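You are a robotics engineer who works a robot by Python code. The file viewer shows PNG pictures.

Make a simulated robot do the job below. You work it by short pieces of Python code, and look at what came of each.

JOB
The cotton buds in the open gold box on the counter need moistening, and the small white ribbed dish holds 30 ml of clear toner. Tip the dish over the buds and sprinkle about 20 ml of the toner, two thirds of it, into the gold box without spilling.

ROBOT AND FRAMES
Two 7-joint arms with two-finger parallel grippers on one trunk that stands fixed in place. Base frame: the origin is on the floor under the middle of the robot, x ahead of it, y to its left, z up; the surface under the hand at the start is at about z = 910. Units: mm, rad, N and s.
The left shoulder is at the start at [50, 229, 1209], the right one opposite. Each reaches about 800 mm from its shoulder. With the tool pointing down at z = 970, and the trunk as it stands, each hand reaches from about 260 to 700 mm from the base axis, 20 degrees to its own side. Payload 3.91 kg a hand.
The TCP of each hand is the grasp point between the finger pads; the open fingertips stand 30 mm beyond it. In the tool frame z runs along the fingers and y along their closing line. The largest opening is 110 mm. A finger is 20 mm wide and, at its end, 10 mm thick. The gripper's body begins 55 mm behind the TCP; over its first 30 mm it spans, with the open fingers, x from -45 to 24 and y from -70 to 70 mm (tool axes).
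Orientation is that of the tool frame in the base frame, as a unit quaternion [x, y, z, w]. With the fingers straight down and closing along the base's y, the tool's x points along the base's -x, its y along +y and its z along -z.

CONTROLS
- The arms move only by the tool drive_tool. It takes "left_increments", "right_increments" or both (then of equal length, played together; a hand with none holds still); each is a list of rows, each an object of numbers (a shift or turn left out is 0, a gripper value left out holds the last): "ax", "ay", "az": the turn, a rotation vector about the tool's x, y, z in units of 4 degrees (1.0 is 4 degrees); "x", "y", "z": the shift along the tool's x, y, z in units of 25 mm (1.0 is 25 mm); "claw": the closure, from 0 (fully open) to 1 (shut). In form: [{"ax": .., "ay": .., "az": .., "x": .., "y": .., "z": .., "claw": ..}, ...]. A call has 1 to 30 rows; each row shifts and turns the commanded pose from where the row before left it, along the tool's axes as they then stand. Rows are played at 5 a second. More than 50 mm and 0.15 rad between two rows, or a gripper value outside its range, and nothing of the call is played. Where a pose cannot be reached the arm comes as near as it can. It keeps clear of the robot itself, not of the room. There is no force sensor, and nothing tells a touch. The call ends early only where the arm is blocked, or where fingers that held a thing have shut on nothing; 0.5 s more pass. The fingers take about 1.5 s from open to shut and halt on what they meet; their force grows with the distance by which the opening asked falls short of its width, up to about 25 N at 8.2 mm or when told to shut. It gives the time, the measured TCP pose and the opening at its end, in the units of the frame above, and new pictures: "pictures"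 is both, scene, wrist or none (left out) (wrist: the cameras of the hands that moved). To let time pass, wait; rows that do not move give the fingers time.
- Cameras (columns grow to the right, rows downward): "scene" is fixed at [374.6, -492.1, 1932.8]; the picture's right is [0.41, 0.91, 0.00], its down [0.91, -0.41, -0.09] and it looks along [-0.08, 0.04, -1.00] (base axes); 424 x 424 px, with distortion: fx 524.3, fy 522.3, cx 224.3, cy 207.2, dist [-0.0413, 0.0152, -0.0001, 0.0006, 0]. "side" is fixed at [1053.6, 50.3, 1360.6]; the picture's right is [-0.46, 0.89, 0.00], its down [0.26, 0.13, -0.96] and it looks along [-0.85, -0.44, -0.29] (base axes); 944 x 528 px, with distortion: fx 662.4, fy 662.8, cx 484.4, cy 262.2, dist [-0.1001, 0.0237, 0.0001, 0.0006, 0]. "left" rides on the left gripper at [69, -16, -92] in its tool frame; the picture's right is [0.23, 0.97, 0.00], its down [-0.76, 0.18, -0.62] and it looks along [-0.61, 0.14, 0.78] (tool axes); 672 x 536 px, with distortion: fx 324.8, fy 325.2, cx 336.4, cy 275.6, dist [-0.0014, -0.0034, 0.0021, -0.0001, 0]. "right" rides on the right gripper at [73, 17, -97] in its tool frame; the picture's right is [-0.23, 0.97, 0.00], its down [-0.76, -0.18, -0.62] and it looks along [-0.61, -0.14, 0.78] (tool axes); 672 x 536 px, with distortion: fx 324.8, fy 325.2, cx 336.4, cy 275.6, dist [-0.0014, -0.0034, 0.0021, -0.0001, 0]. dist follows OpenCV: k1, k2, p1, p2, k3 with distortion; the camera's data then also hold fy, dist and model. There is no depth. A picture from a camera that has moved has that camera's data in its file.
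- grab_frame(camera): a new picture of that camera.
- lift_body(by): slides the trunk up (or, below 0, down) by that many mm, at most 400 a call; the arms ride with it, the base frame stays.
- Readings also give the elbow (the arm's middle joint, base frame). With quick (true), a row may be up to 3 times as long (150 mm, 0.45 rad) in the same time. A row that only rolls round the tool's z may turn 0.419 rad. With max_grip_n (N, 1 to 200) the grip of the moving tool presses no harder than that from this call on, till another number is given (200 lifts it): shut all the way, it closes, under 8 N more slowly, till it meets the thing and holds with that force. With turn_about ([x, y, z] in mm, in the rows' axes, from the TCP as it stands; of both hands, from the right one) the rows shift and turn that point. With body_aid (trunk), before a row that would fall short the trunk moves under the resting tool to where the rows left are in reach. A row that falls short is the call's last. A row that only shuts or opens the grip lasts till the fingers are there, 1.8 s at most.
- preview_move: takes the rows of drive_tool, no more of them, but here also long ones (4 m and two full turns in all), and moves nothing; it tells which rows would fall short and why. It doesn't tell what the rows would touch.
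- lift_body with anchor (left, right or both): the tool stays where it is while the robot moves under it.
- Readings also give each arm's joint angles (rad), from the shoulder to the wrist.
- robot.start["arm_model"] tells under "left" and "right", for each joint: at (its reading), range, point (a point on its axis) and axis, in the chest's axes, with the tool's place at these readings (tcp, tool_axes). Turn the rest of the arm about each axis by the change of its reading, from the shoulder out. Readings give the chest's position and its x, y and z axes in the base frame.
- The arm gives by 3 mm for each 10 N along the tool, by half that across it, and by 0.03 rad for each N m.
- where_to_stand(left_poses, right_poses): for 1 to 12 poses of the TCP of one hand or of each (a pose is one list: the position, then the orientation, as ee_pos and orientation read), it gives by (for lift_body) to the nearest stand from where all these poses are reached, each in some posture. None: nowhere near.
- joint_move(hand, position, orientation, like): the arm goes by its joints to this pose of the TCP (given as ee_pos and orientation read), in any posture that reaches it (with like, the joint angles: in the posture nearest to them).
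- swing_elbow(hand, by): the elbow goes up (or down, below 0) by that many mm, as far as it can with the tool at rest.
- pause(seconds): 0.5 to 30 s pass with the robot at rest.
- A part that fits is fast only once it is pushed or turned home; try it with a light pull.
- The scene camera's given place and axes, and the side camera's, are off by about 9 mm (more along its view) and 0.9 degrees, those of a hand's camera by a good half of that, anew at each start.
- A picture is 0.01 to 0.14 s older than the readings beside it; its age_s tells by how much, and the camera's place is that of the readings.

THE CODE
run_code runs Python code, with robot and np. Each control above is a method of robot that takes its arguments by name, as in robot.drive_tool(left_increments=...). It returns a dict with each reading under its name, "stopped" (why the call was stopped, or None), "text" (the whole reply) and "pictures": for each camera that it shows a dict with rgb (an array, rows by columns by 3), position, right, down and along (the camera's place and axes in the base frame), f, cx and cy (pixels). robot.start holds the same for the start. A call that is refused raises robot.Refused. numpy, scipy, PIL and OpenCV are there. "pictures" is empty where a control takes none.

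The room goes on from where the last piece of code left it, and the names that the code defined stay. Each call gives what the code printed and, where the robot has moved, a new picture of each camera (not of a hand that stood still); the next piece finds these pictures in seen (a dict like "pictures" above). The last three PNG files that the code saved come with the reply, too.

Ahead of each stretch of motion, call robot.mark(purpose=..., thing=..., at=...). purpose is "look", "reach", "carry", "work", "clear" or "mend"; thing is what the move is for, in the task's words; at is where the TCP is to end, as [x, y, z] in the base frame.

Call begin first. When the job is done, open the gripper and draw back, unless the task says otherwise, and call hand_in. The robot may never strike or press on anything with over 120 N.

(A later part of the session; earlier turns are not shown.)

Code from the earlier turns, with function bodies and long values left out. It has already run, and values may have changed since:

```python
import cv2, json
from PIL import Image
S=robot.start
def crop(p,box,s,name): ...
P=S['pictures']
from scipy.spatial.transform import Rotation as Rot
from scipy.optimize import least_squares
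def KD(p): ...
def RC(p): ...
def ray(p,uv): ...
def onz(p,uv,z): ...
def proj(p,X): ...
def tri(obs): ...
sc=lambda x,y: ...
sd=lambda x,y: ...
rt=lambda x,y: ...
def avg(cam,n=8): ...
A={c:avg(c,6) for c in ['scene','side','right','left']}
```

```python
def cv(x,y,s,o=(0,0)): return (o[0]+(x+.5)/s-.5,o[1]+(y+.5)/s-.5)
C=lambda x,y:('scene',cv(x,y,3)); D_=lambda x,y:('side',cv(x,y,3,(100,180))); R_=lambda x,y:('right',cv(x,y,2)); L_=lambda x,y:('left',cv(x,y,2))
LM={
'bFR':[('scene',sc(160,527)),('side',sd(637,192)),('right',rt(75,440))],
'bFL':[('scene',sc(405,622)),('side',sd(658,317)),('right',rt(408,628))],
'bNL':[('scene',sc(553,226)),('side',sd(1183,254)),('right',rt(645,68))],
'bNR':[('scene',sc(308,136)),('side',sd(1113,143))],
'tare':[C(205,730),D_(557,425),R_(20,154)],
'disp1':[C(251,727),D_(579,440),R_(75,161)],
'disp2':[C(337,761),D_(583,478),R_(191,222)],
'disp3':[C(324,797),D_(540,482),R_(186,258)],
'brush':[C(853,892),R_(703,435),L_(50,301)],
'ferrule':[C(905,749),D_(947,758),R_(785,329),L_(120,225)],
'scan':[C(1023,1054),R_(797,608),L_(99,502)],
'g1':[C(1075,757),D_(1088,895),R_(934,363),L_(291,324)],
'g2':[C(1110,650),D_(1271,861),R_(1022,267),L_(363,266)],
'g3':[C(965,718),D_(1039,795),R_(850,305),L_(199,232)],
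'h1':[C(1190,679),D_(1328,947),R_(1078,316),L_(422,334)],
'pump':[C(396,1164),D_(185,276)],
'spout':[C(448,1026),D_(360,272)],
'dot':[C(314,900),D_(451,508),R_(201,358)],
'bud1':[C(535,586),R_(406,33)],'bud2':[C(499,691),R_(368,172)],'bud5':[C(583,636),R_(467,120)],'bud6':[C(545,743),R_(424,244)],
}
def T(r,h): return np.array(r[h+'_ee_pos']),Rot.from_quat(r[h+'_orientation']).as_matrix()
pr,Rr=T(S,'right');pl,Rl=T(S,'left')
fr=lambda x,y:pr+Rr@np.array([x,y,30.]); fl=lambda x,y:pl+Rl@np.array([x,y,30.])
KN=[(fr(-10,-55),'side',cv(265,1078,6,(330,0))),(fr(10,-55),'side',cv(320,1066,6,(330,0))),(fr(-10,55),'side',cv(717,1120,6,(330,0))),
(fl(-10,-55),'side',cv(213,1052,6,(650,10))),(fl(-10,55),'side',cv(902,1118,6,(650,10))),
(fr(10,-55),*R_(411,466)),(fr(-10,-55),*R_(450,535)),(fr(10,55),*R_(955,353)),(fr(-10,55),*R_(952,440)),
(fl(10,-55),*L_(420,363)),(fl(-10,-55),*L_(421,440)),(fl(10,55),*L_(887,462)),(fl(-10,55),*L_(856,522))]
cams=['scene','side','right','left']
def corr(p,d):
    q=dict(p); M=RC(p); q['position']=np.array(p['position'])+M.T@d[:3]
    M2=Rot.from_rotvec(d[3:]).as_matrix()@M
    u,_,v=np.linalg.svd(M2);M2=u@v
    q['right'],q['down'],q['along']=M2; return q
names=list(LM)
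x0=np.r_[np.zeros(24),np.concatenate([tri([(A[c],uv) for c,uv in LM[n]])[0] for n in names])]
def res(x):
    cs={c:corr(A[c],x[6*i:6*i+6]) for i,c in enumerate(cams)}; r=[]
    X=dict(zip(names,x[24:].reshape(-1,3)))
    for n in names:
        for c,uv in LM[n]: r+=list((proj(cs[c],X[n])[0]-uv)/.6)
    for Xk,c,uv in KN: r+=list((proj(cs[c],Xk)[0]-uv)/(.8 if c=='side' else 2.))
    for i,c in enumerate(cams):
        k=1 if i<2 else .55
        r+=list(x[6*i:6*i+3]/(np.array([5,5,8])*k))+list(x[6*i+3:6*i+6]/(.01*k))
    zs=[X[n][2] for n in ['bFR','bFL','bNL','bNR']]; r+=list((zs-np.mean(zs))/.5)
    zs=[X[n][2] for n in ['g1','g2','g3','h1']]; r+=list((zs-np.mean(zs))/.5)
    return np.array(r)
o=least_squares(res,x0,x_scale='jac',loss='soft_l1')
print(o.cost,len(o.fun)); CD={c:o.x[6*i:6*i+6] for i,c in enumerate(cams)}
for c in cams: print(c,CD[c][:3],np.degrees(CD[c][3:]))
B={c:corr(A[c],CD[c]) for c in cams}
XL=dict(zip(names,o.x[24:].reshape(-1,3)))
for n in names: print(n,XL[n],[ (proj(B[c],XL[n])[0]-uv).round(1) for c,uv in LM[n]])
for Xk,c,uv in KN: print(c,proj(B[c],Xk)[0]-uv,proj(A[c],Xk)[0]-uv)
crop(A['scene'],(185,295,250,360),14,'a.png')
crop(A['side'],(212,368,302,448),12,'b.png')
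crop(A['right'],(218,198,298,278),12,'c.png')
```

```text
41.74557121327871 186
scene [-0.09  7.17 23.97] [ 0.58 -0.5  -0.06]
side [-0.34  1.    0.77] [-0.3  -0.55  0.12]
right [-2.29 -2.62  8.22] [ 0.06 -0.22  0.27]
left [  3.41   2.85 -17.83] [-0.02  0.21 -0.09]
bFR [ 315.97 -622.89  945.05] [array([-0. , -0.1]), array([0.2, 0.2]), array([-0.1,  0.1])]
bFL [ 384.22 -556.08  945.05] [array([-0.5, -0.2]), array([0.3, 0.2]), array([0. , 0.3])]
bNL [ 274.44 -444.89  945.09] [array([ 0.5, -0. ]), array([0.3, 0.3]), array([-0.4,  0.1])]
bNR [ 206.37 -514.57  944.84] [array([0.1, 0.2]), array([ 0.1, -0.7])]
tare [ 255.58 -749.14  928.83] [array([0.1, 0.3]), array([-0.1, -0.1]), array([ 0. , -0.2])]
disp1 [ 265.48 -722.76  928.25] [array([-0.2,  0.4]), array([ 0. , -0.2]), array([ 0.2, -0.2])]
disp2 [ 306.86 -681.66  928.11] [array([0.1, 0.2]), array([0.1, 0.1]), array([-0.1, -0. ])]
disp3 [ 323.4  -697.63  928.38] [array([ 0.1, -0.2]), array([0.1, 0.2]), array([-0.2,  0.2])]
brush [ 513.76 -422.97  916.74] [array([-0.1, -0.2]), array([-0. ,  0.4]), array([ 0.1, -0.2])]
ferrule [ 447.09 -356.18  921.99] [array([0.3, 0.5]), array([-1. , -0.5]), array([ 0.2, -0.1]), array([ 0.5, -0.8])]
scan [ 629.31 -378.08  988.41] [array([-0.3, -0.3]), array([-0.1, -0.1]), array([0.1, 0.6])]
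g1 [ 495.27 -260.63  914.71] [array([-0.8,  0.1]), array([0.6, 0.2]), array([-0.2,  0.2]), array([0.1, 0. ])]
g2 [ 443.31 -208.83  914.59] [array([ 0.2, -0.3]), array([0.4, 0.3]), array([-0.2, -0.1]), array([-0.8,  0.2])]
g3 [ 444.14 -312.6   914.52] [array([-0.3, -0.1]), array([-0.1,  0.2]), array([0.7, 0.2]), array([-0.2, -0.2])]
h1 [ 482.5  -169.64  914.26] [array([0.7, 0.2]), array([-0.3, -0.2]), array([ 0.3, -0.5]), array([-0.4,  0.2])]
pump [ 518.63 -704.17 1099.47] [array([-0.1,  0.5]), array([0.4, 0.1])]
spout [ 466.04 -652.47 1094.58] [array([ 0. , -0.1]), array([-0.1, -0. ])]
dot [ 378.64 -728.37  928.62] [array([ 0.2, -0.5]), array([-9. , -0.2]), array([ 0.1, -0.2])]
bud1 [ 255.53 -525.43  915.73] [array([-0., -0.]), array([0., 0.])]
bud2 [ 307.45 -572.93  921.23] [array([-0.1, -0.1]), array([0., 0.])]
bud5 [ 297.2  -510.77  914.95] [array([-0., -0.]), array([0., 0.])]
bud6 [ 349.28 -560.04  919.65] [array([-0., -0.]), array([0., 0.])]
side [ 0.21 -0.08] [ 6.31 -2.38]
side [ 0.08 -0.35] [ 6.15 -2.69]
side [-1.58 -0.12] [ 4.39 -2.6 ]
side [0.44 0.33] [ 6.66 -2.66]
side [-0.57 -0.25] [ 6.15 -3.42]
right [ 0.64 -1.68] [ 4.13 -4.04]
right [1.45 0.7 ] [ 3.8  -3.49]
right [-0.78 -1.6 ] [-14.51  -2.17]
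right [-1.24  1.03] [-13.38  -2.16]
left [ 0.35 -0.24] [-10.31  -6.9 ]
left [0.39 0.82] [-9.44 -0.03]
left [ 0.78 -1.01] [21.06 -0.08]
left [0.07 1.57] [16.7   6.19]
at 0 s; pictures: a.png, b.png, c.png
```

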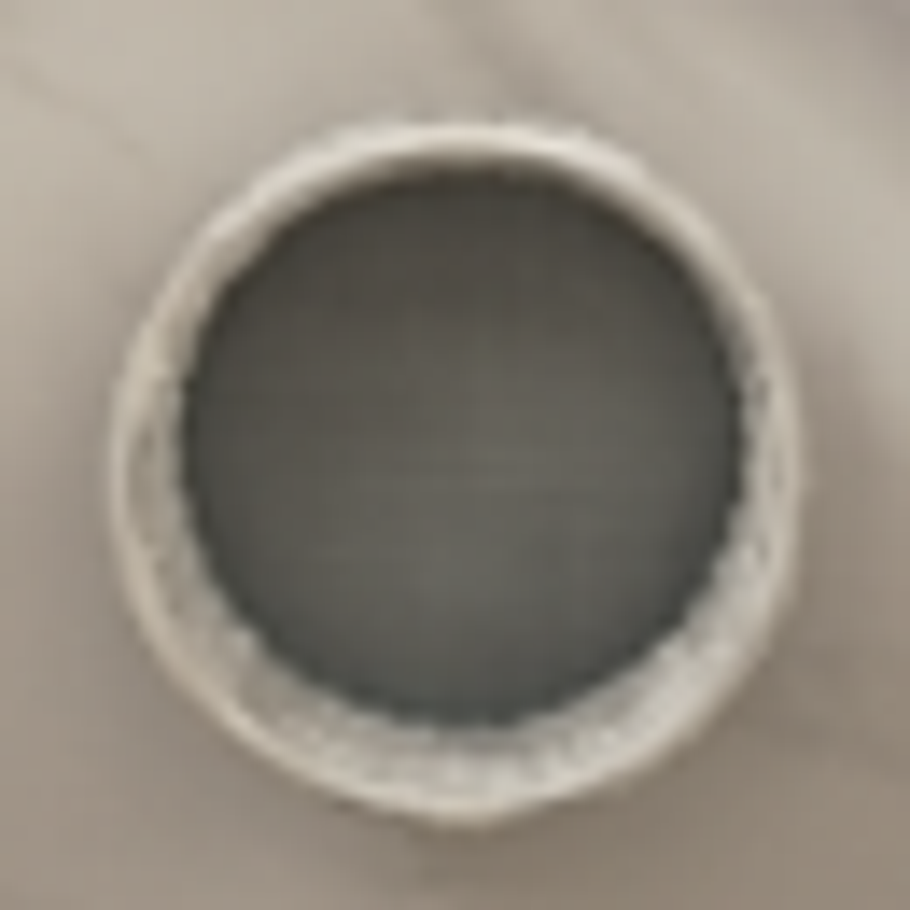

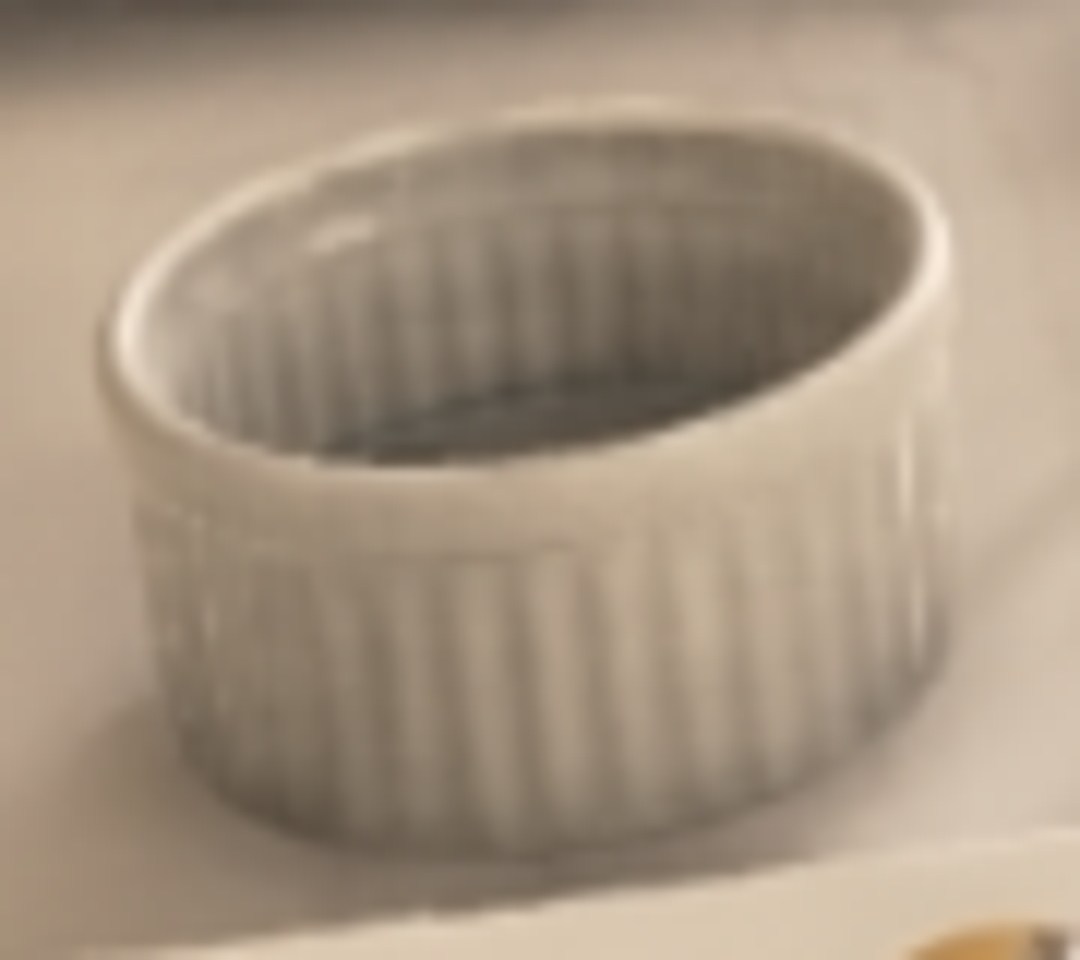

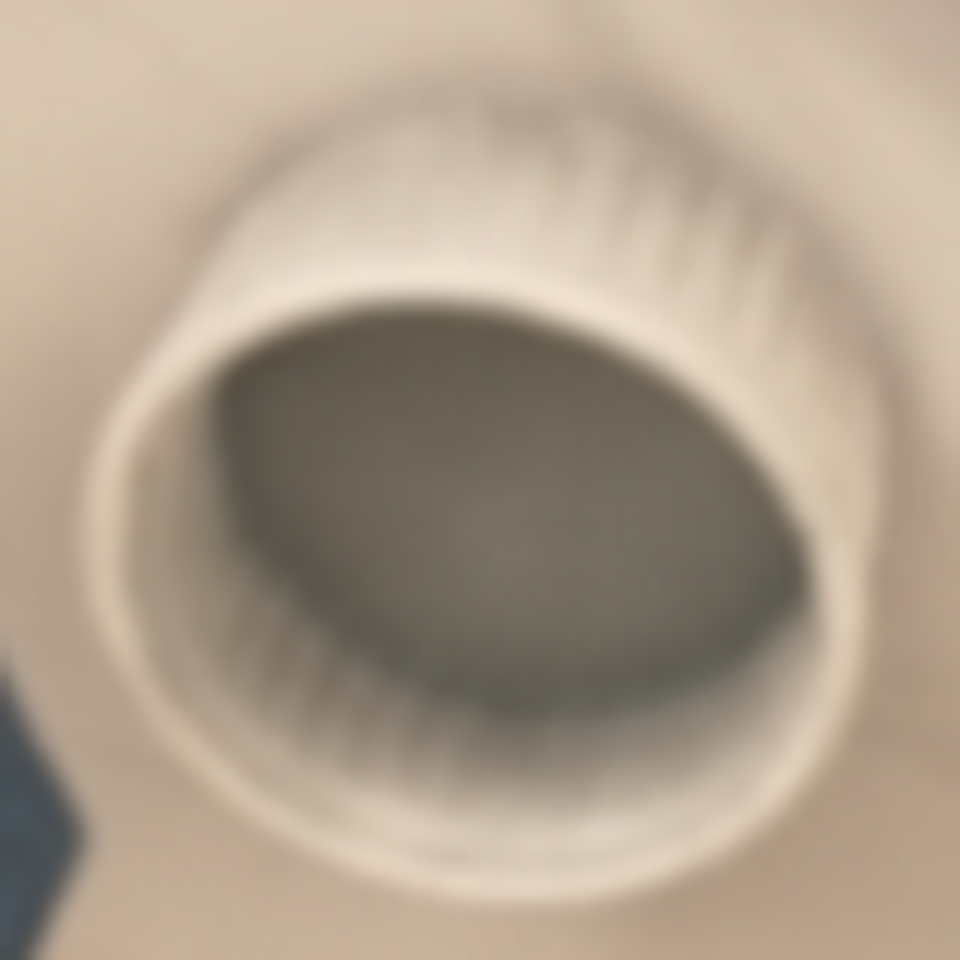

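```python
LM['dot']=[C(314,900),R_(201,358)]
def res(x):
    cs={c:corr(A[c],x[6*i:6*i+6]) for i,c in enumerate(cams)}; r=[]
    X=dict(zip(names,x[24:].reshape(-1,3)))
    for n in names:
        for c,uv in LM[n]: r+=list((proj(cs[c],X[n])[0]-uv)/.5)
    for Xk,c,uv in KN: r+=list((proj(cs[c],Xk)[0]-uv)/(.8 if c=='side' else 2.))
    for i,c in enumerate(cams):
        k=1 if i<2 else .55
        r+=list(x[6*i:6*i+3]/(np.array([6,6,20])*k))+list(x[6*i+3:6*i+6]/(.01*k))
    zs=[X[n][2] for n in ['bFR','bFL','bNL','bNR']]; r+=list((zs-np.mean(zs))/.5)
    zs=[X[n][2] for n in ['g1','g2','g3','h1']]; r+=list((zs-np.mean(zs))/.5)
    return np.array(r)
o=least_squares(res,o.x,x_scale='jac',loss='soft_l1')
CD={c:o.x[6*i:6*i+6] for i,c in enumerate(cams)}
for c in cams: print(c,CD[c][:3],np.degrees(CD[c][3:]))
B={c:corr(A[c],CD[c]) for c in cams}
XL=dict(zip(names,o.x[24:].reshape(-1,3)))
for n in names: print(n,XL[n])
a_=lambda l:[('scene',cv(x,y,14,(185,295))) for x,y in l]
b_=lambda l:[('side',cv(x,y,12,(212,368))) for x,y in l]
c_=lambda l:[('right',cv(x,y,12,(218,198))) for x,y in l]
rimmid=a_([(460,138),(124,470),(790,470),(460,806),(225,228),(690,232),(225,712),(695,708)])+b_([(125,330),(935,235),(620,108),(420,478),(250,197),(800,395),(200,440),(820,130)])+c_([(430,280),(105,540),(530,885),(845,600),(190,352),(700,370),(230,785),(760,800)])
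rimout=a_([(460,120),(108,470),(805,470),(460,824)])+b_([(97,345),(955,240)])+c_([(83,540),(530,906),(868,600)])
liq=a_([(180,440),(747,440),(460,728),(255,635),(665,645),(210,310)])+b_([(620,370),(500,387),(400,415),(720,375)])+c_([(215,420),(245,545),(380,670),(540,720),(700,690),(790,622)])
base=b_([(480,860),(300,838),(200,775),(700,822),(850,750),(930,680)])+c_([(480,98),(300,155),(700,150),(830,280)])
def fitc(obs,cams_=B,fix=None,z0=950):
    def f(x):
        c=x[:2] if fix is None else fix
        return [np.linalg.norm(onz(cams_[k],uv,x[2])[:2]-c)-x[3] for k,uv in obs]
    s=least_squares(f,[510,-560,z0,42]); return s.x,np.std(s.fun)
rm=fitc(rimmid);print('rim mid',rm);print('rim out',fitc(rimout,fix=rm[0][:2]));print('liq',fitc(liq),fitc(liq,fix=rm[0][:2]));print('base',fitc(base),fitc(base,fix=rm[0][:2]))
print(tri([(B['side'],sd(665,422))]+[(dict(B['scene'],position=XL['bFL']+[0,0,500],right=[1,0,0],down=[0,-1,0],along=[0,0,-1]),(224.3,207.2))]))
```

```text
scene [-0.32  8.47 24.74] [ 0.5  -0.54 -0.03]
side [-0.54  2.24  1.08] [-0.39 -0.57  0.17]
right [-2.41 -2.67  8.24] [ 0.08 -0.27  0.28]
left [  3.37   2.88 -18.09] [-0.01  0.19 -0.11]
bFR [ 316.17 -622.36  945.48]
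bFL [ 384.3  -555.64  945.44]
bNL [ 274.59 -444.65  945.54]
bNR [ 206.54 -514.19  945.21]
tare [ 255.99 -748.29  929.44]
disp1 [ 265.85 -721.97  928.86]
disp2 [ 307.12 -680.97  928.64]
disp3 [ 323.63 -696.91  928.88]
brush [ 513.67 -422.64  917.03]
ferrule [ 447.08 -355.99  922.16]
scan [ 629.11 -377.76  988.75]
g1 [ 495.18 -260.38  914.96]
g2 [ 443.22 -208.66  914.84]
g3 [ 444.08 -312.32  914.76]
h1 [ 482.41 -169.43  914.41]
pump [ 518.75 -703.64 1099.27]
spout [ 466.18 -652.01 1094.48]
dot [ 379.32 -728.62  928.31]
bud1 [ 255.8  -525.06  916.49]
bud2 [ 307.65 -572.48  921.84]
bud5 [ 297.38 -510.42  915.65]
bud6 [ 349.41 -559.59  920.23]
rim mid (array([ 509.38, -557.8 ,  956.33,   42.63]), np.float64(0.4063040723259811))
rim out (array([  510.  , -4207.13,   956.32,    44.91]), np.float64(0.5926121060257673))
liq (array([ 501.63, -553.1 ,  957.5 ,   33.18]), np.float64(5.539672590254742)) (array([   510.  , -13932.79,    956.59,     30.13]), np.float64(6.7032933493718625))
base (array([ 509.81, -558.59,  911.45,   42.31]), np.float64(0.5772161623660279)) (array([  510.  , 24970.53,   911.38,    41.89]), np.float64(0.7866788933601773))
(array([ 384.5, -555.9,  911.9]), [0.3, 0.3])
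at 0 s; pictures: none, as the robot has not moved
```

```python
print(fitc(liq,z0=920),fitc(liq,fix=rm[0][:2],z0=920))
for z in (918,920,922,924,926):
    print(z,np.array([np.linalg.norm(onz(B[k],uv,z)[:2]-rm[0][:2]) for k,uv in liq]).round(1))
```

```text
(array([ 510.26, -557.44,  926.47,   37.52]), np.float64(0.19791592893599944)) (array([ 510.  , 3017.24,  925.95,   37.83]), np.float64(0.6720934432659544))
918 [37.2 38.4 39.9 38.7 39.9 36.6 53.4 53.3 52.5 51.4 39.  42.3 43.9 44.5
 42.7 41.1]
920 [37.1 38.3 39.5 38.4 39.6 36.6 49.5 49.4 48.7 47.8 38.4 41.1 42.4 43.
 41.6 40.4]
922 [37.  38.2 39.2 38.1 39.3 36.6 45.6 45.4 45.  44.2 37.8 40.  40.9 41.6
 40.5 39.8]
924 [36.9 38.2 38.8 37.8 39.  36.7 41.7 41.5 41.4 40.6 37.2 38.8 39.4 40.1
 39.5 39.2]
926 [36.8 38.1 38.4 37.5 38.8 36.7 37.8 37.6 37.8 37.1 36.7 37.7 37.8 38.6
 38.5 38.7]
at 0 s; pictures: none, as the robot has not moved
```

```python
from scipy.spatial.transform import Slerp
from scipy.interpolate import CubicSpline
dish0=np.array([509.6,-558.0]); ZT=911.4; ZR=956.8
boxc=np.mean([XL[n] for n in ['bFR','bFL','bNL','bNR']],0); print(boxc)
hd=np.radians(-45); er=np.array([np.cos(hd),np.sin(hd),0]); el=np.array([-np.sin(hd),np.cos(hd),0]); ez=np.array([0,0,1.])
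R0=np.diag([-1.,1,-1])
def Rtool(a): # a: degrees of forward tip (back of the tool leaning away from the robot)
    return (Rot.from_rotvec(el*np.radians(a))*Rot.from_rotvec(ez*hd)).as_matrix()@R0
def rows(p0,Ra,poses,claws=None):
    out=[]
    for i,(p,Rb) in enumerate(poses):
        d=Ra.T@(p-p0)/25; w=np.degrees(Rot.from_matrix(Ra.T@Rb).as_rotvec())/4
        r=dict(x=d[0],y=d[1],z=d[2],ax=w[0],ay=w[1],az=w[2]); r={k:float(v) for k,v in r.items()}
        if claws is not None and claws[i] is not None: r['claw']=float(claws[i])
        out.append(r); p0,Ra=p,Rb
    return out
for PHI in (20,25):
    Rg=Rtool(-PHI); pg=np.r_[dish0,950.]; pre=pg-Rg[:,2]*75
    print(PHI,Rg,pre)
    lipT=Rg.T@(er*43+ez*(ZR-950))
    def pourpose(th,lip): 
        R=Rtool(th-PHI); return lip-R@lipT,R
    L=np.array([305,-543,0.])
    poses=[(pre,Rg),(pg,Rg),(pg+ez*60,Rg),pourpose(0,L+ez*1010),pourpose(30,L+ez*990),pourpose(48,L+ez*977),pourpose(60,L+ez*970),pourpose(68,L+ez*967),pourpose(76,L+ez*967)]
    print(robot.preview_move(right_increments=rows(pr,Rr,poses))['text'])
```

```text
[ 295.4  -534.21  945.41]
20 [[-0.66  0.71  0.24]
 [ 0.66  0.71 -0.24]
 [-0.34  0.   -0.94]] [ 491.46 -539.86 1020.48]
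every row is in reach
25 [[-0.64  0.71  0.3 ]
 [ 0.64  0.71 -0.3 ]
 [-0.42  0.   -0.91]] [ 487.19 -535.59 1017.97]
every row is in reach
at 0 s; pictures: scene, side
```

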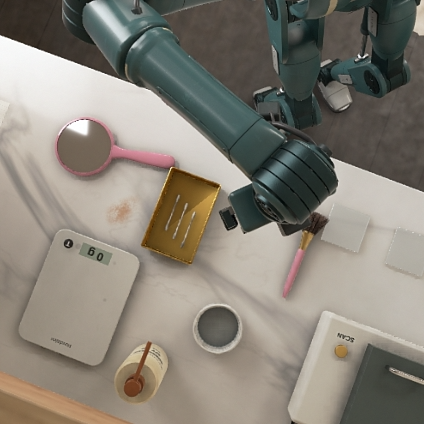

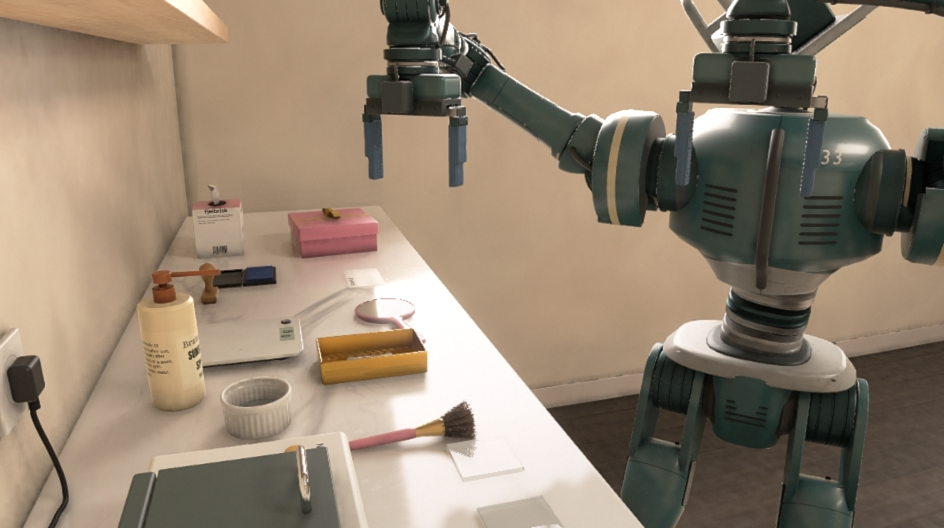

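```python
PHI=20; Rg=Rtool(-PHI); pg=np.r_[dish0,950.]; pre=pg-Rg[:,2]*70
cmd=[pr.copy(),Rr.copy()]
def ease(n):
    t=np.arange(1,n+1)/n; return t*t*(3-2*t)
def slerp(Ra,Rb,s): return Ra@Rot.from_rotvec(Rot.from_matrix(Ra.T@Rb).as_rotvec()*s).as_matrix()
def bez(ps,s):
    ps=[np.array(p,float) for p in ps]
    while len(ps)>1: ps=[a+(b-a)*s for a,b in zip(ps,ps[1:])]
    return ps[0]
def go(poses,claws=None,**k):
    global last
    last=robot.drive_tool(right_increments=rows(cmd[0],cmd[1],poses,claws),**k)
    cmd[0],cmd[1]=poses[-1]
    p,R=T(last,'right'); print(last['text']); print('err',p-cmd[0],np.degrees(Rot.from_matrix(R@cmd[1].T).as_rotvec()))
    return last
robot.mark(purpose='reach',thing='small white ribbed dish',at=pg.tolist())
poses=[(bez([pr,pre-Rg[:,2]*130,pre],s),slerp(Rr,Rg,s)) for s in ease(12)]
r1=go(poses)
```

```text
t: 2.8
left_ee_pos: [353.1, -15.2, 1273.2]
left_orientation: [-0.001, 1.0, 0.0, 0.0]
left_finger_gap: 110.2
left_joint angles: [2.368, 0.199, -1.693, 1.548, -0.794, 1.641, -1.812]
left_elbow: [265.5, 270.0, 1428.9]
right_ee_pos: [495.0, -540.1, 1016.8]
right_orientation: [0.376, 0.91, -0.067, 0.16]
right_finger_gap: 109.9
right_joint angles: [-0.747, 2.1, 0.291, 1.468, -1.419, 0.92, -2.124]
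right_elbow: [175.6, -493.3, 1314.5]
right joints allow a turn about the tool's z of: [5.411, -0.873]
trunk travel left (down, up): [-429.0, 74.0]
chest position: [0.5, -0.5, 1209.0]
chest axes: [[1.0, 0.0, -0.0001], [0.0, 1.0, 0.0], [0.0001, 0.0, 1.0]]
err [2.33 0.97 1.02] [-0.05  0.08  0.08]
at 3 s; pictures: scene, right, side
```

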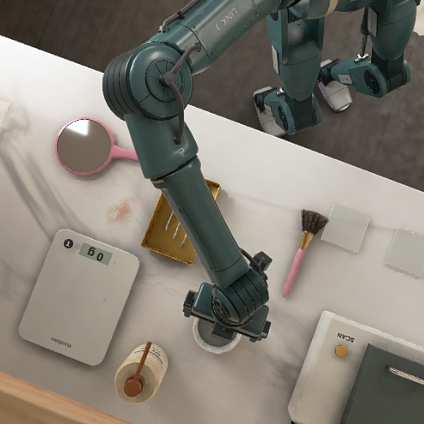

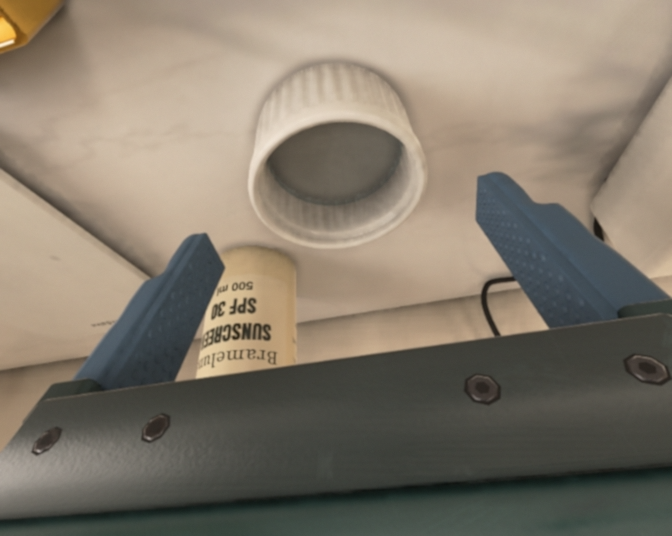

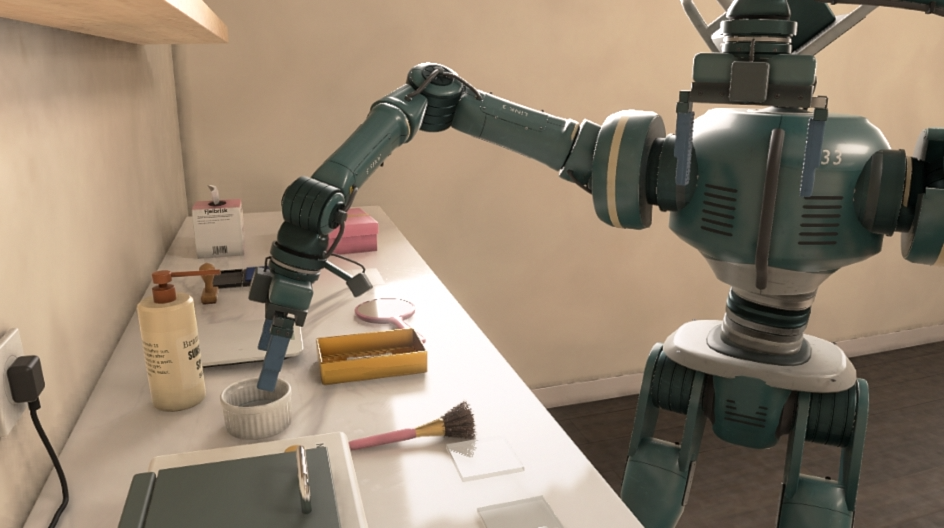

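```python
W1=corr(avg('right',8),CD['right']); S1=corr(avg('side',2),CD['side'])
def circ(c,r,R=np.eye(3),n=72):
    a=np.linspace(0,2*np.pi,n,endpoint=False); return np.array(c)+(np.c_[np.cos(a),np.sin(a),0*a]*r)@R.T
def over(p,box,s,name,sets,gain=None):
    im=np.array(Image.fromarray(p['rgb']).crop(box).resize(((box[2]-box[0])*s,(box[3]-box[1])*s),Image.BICUBIC))
    if gain: im=np.clip((im.astype(float)-gain[0])*255/(gain[1]-gain[0]),0,255).astype(np.uint8)
    for X,col in sets:
        for u in proj(p,X):
            cv2.circle(im,(int(round((u[0]-box[0]+.5)*s-.5)),int(round((u[1]-box[1]+.5)*s-.5))),2,col,-1)
    Image.fromarray(im).save(name)
over(W1,(230,45,450,265),5,'a.png',[(circ([*dish0,956.3],42.6),(255,0,0)),(circ([*dish0,926.3],37.5),(0,255,0)),(circ([*dish0,911.4],42.),(0,0,255))])
over(W1,(230,45,450,265),5,'b.png',[],gain=(60,230))
p,R=T(r1,'right')
over(S1,(200,240,400,450),5,'c.png',[([p+R@np.array([x,y,30]) for x in(-10,10) for y in (-55,55,65)],(255,0,0))])
```

```text
right 4.925219334794852
side 0.4038926072162301
at 3 s; pictures: a.png, b.png, c.png
```

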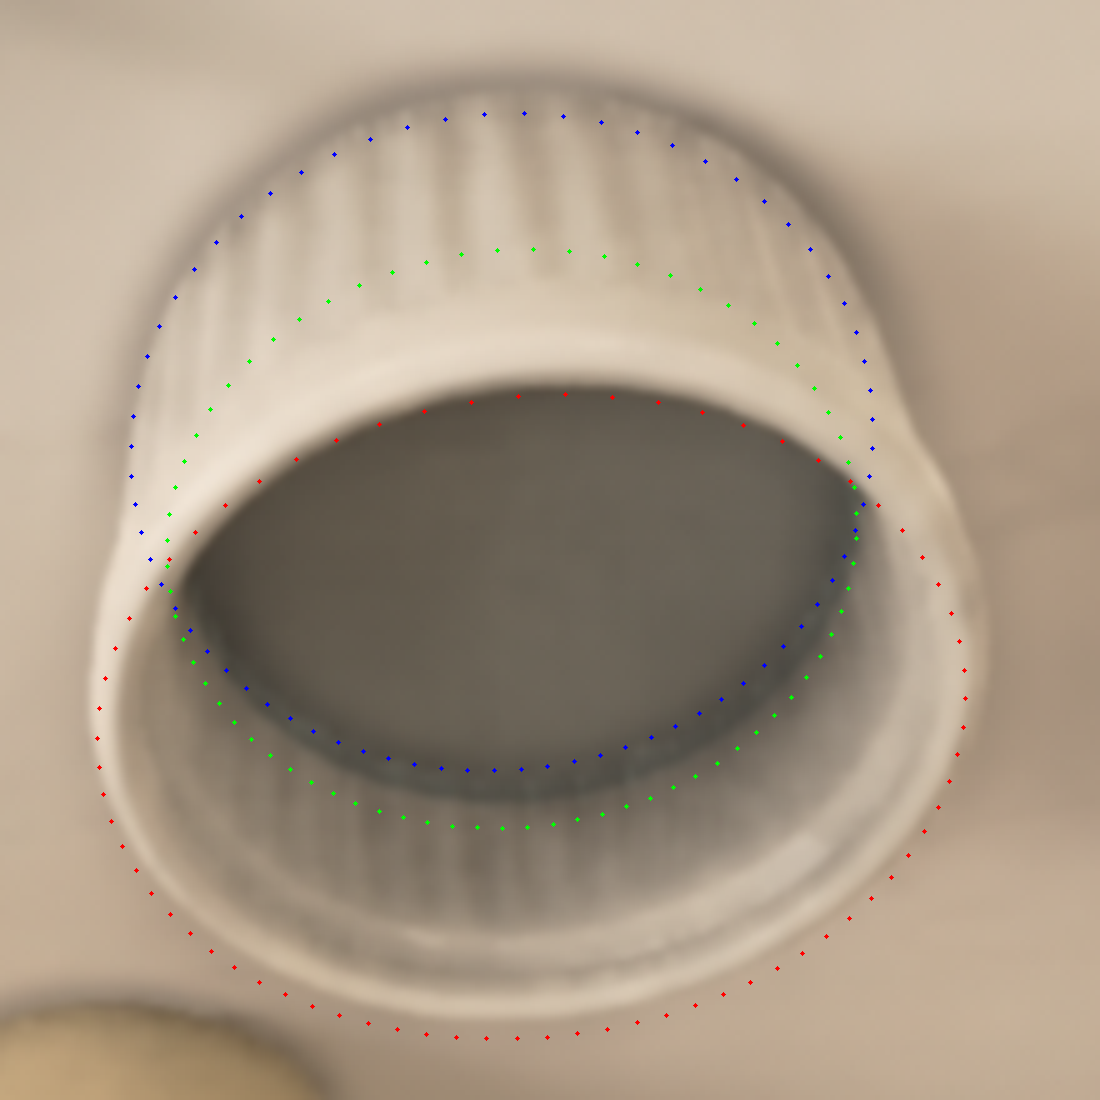

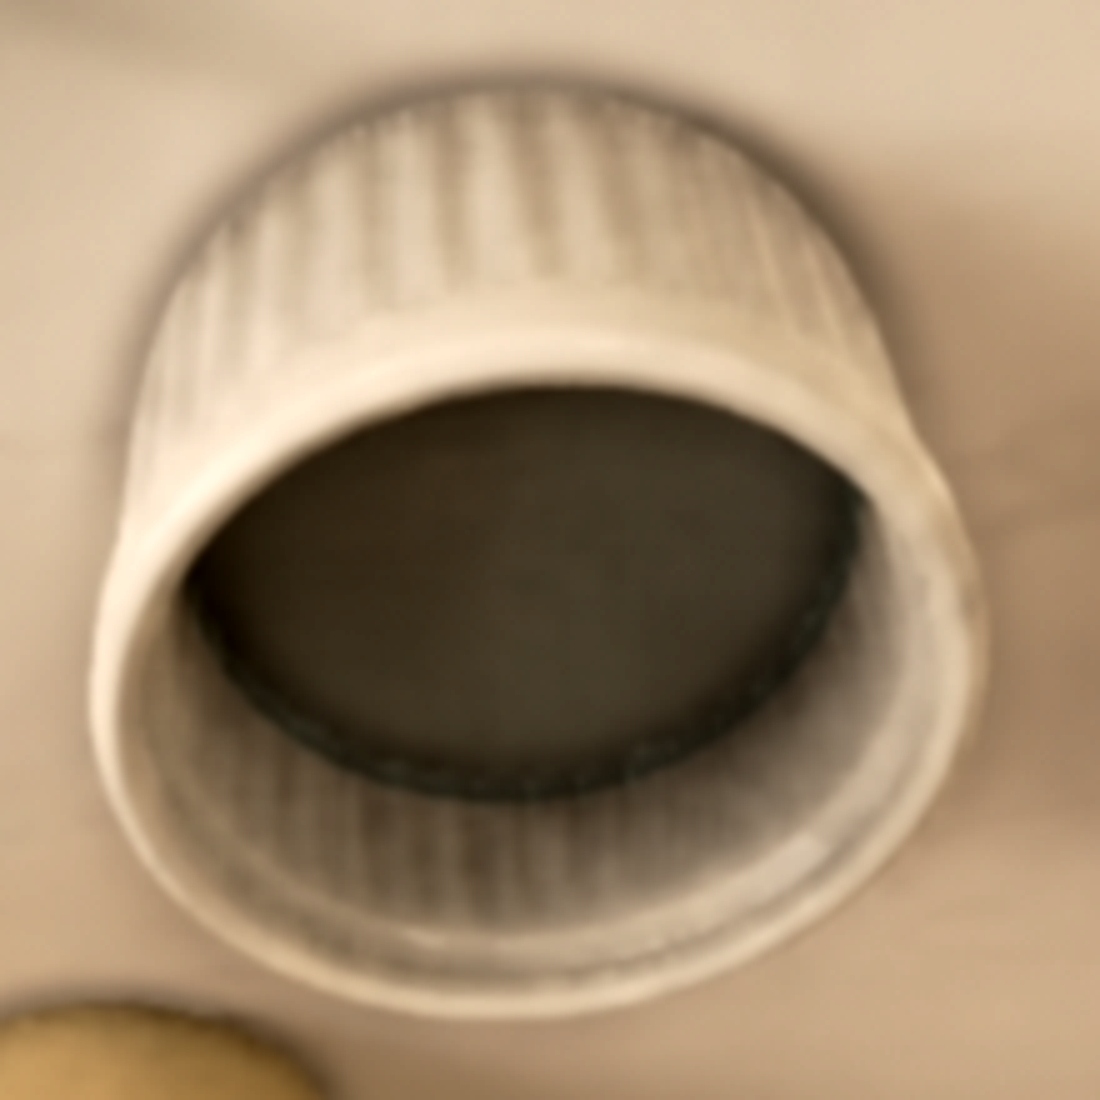

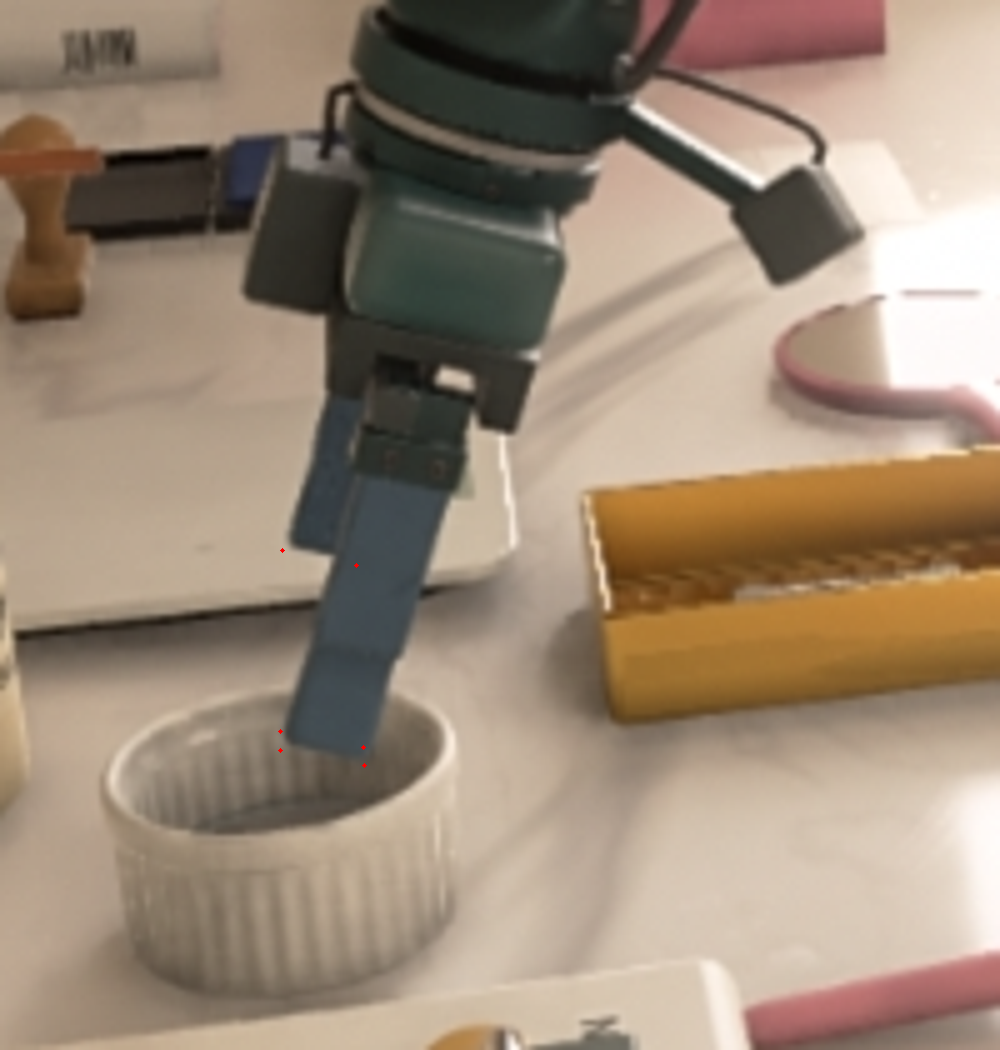

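```python
pg2=np.r_[dish0,947.5]-el*1.5-er*1.0
robot.mark(purpose='reach',thing='small white ribbed dish',at=pg2.tolist())
poses=[(pre+(pg2-pre)*s,Rg) for s in ease(6)]+[(pg2,Rg)]
r2=go(poses,[None]*6+[1.0])
```

```text
t: 5.5
left_ee_pos: [353.1, -15.3, 1273.2]
left_orientation: [-0.001, 1.0, 0.0, 0.0]
left_finger_gap: 110.2
left_joint angles: [2.368, 0.199, -1.693, 1.548, -0.794, 1.641, -1.812]
left_elbow: [265.5, 270.0, 1428.9]
right_ee_pos: [511.7, -556.7, 947.4]
right_orientation: [0.376, 0.91, -0.067, 0.16]
right_finger_gap: 89.2
right_joint angles: [-1.03, 2.15, 0.36, 1.306, -1.354, 0.75, -2.173]
right_elbow: [211.3, -485.2, 1285.3]
right joints allow a turn about the tool's z of: [5.585, -0.873]
trunk travel left (down, up): [-429.0, 74.0]
chest position: [0.4, -0.5, 1209.0]
chest axes: [[1.0, 0.0, 0.0], [0.0, 1.0, 0.0], [0.0, 0.0, 1.0]]
err [ 3.87  1.65 -0.1 ] [-0.05  0.08  0.08]
at 6 s; pictures: scene, right, side
```

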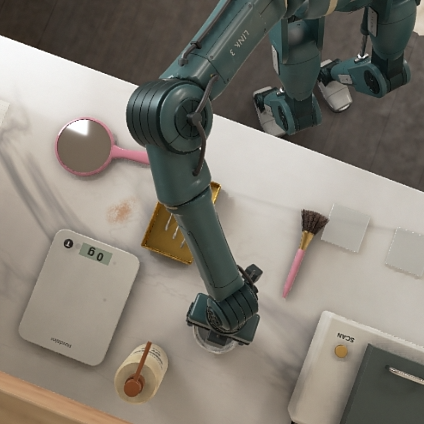

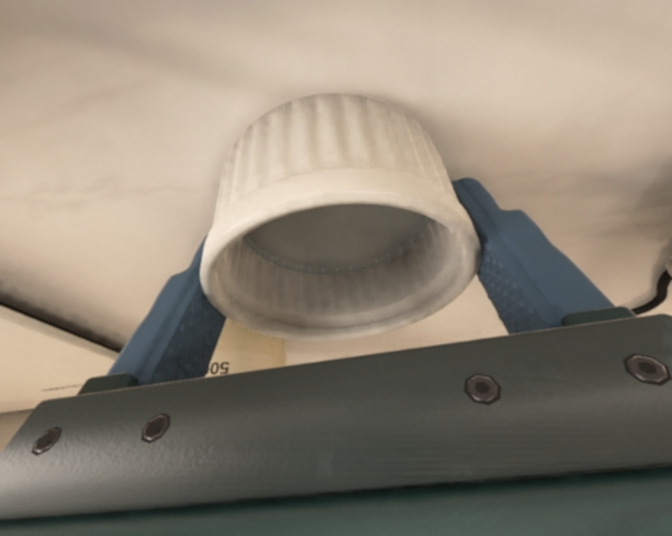

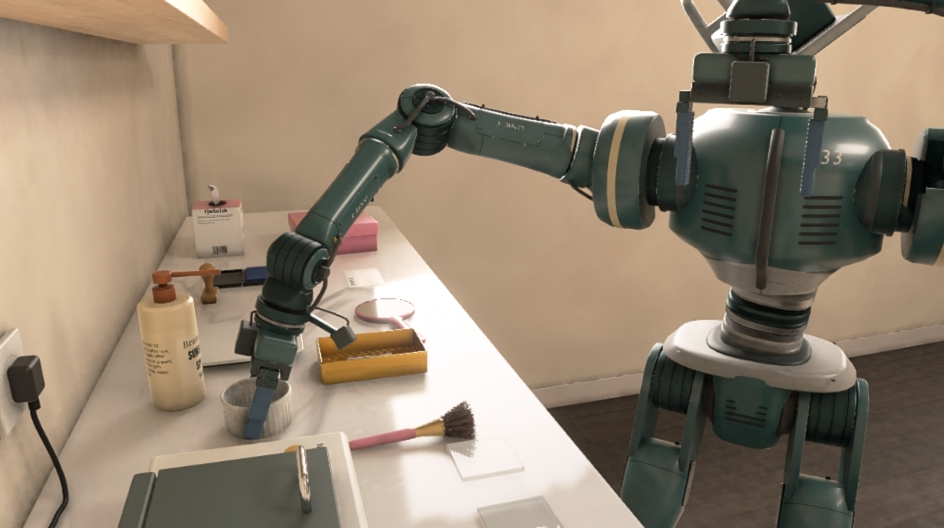

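```python
W2=corr(avg('right',12),CD['right']); S2=corr(avg('side',2),CD['side']); C2=corr(avg('scene',2),CD['scene'])
over(W2,(190,80,490,350),4,'a.png',[],gain=(50,220))
over(W2,(190,180,490,350),5,'b.png',[],gain=(60,170))
p,R=T(r2,'right')
over(S2,(205,350,315,450),10,'c.png',[([p+R@np.array([x,y,30]) for x in(-10,10) for y in (44.6,54.6)],(255,0,0)),(circ([*dish0,956.3],42.6),(255,0,0)),(circ([*dish0,911.4],42.),(0,0,255))])
```

```text
right 5.365799586794593
side 0.4036090513182674
scene 0.39984944226889757
at 6 s; pictures: a.png, b.png, c.png
```

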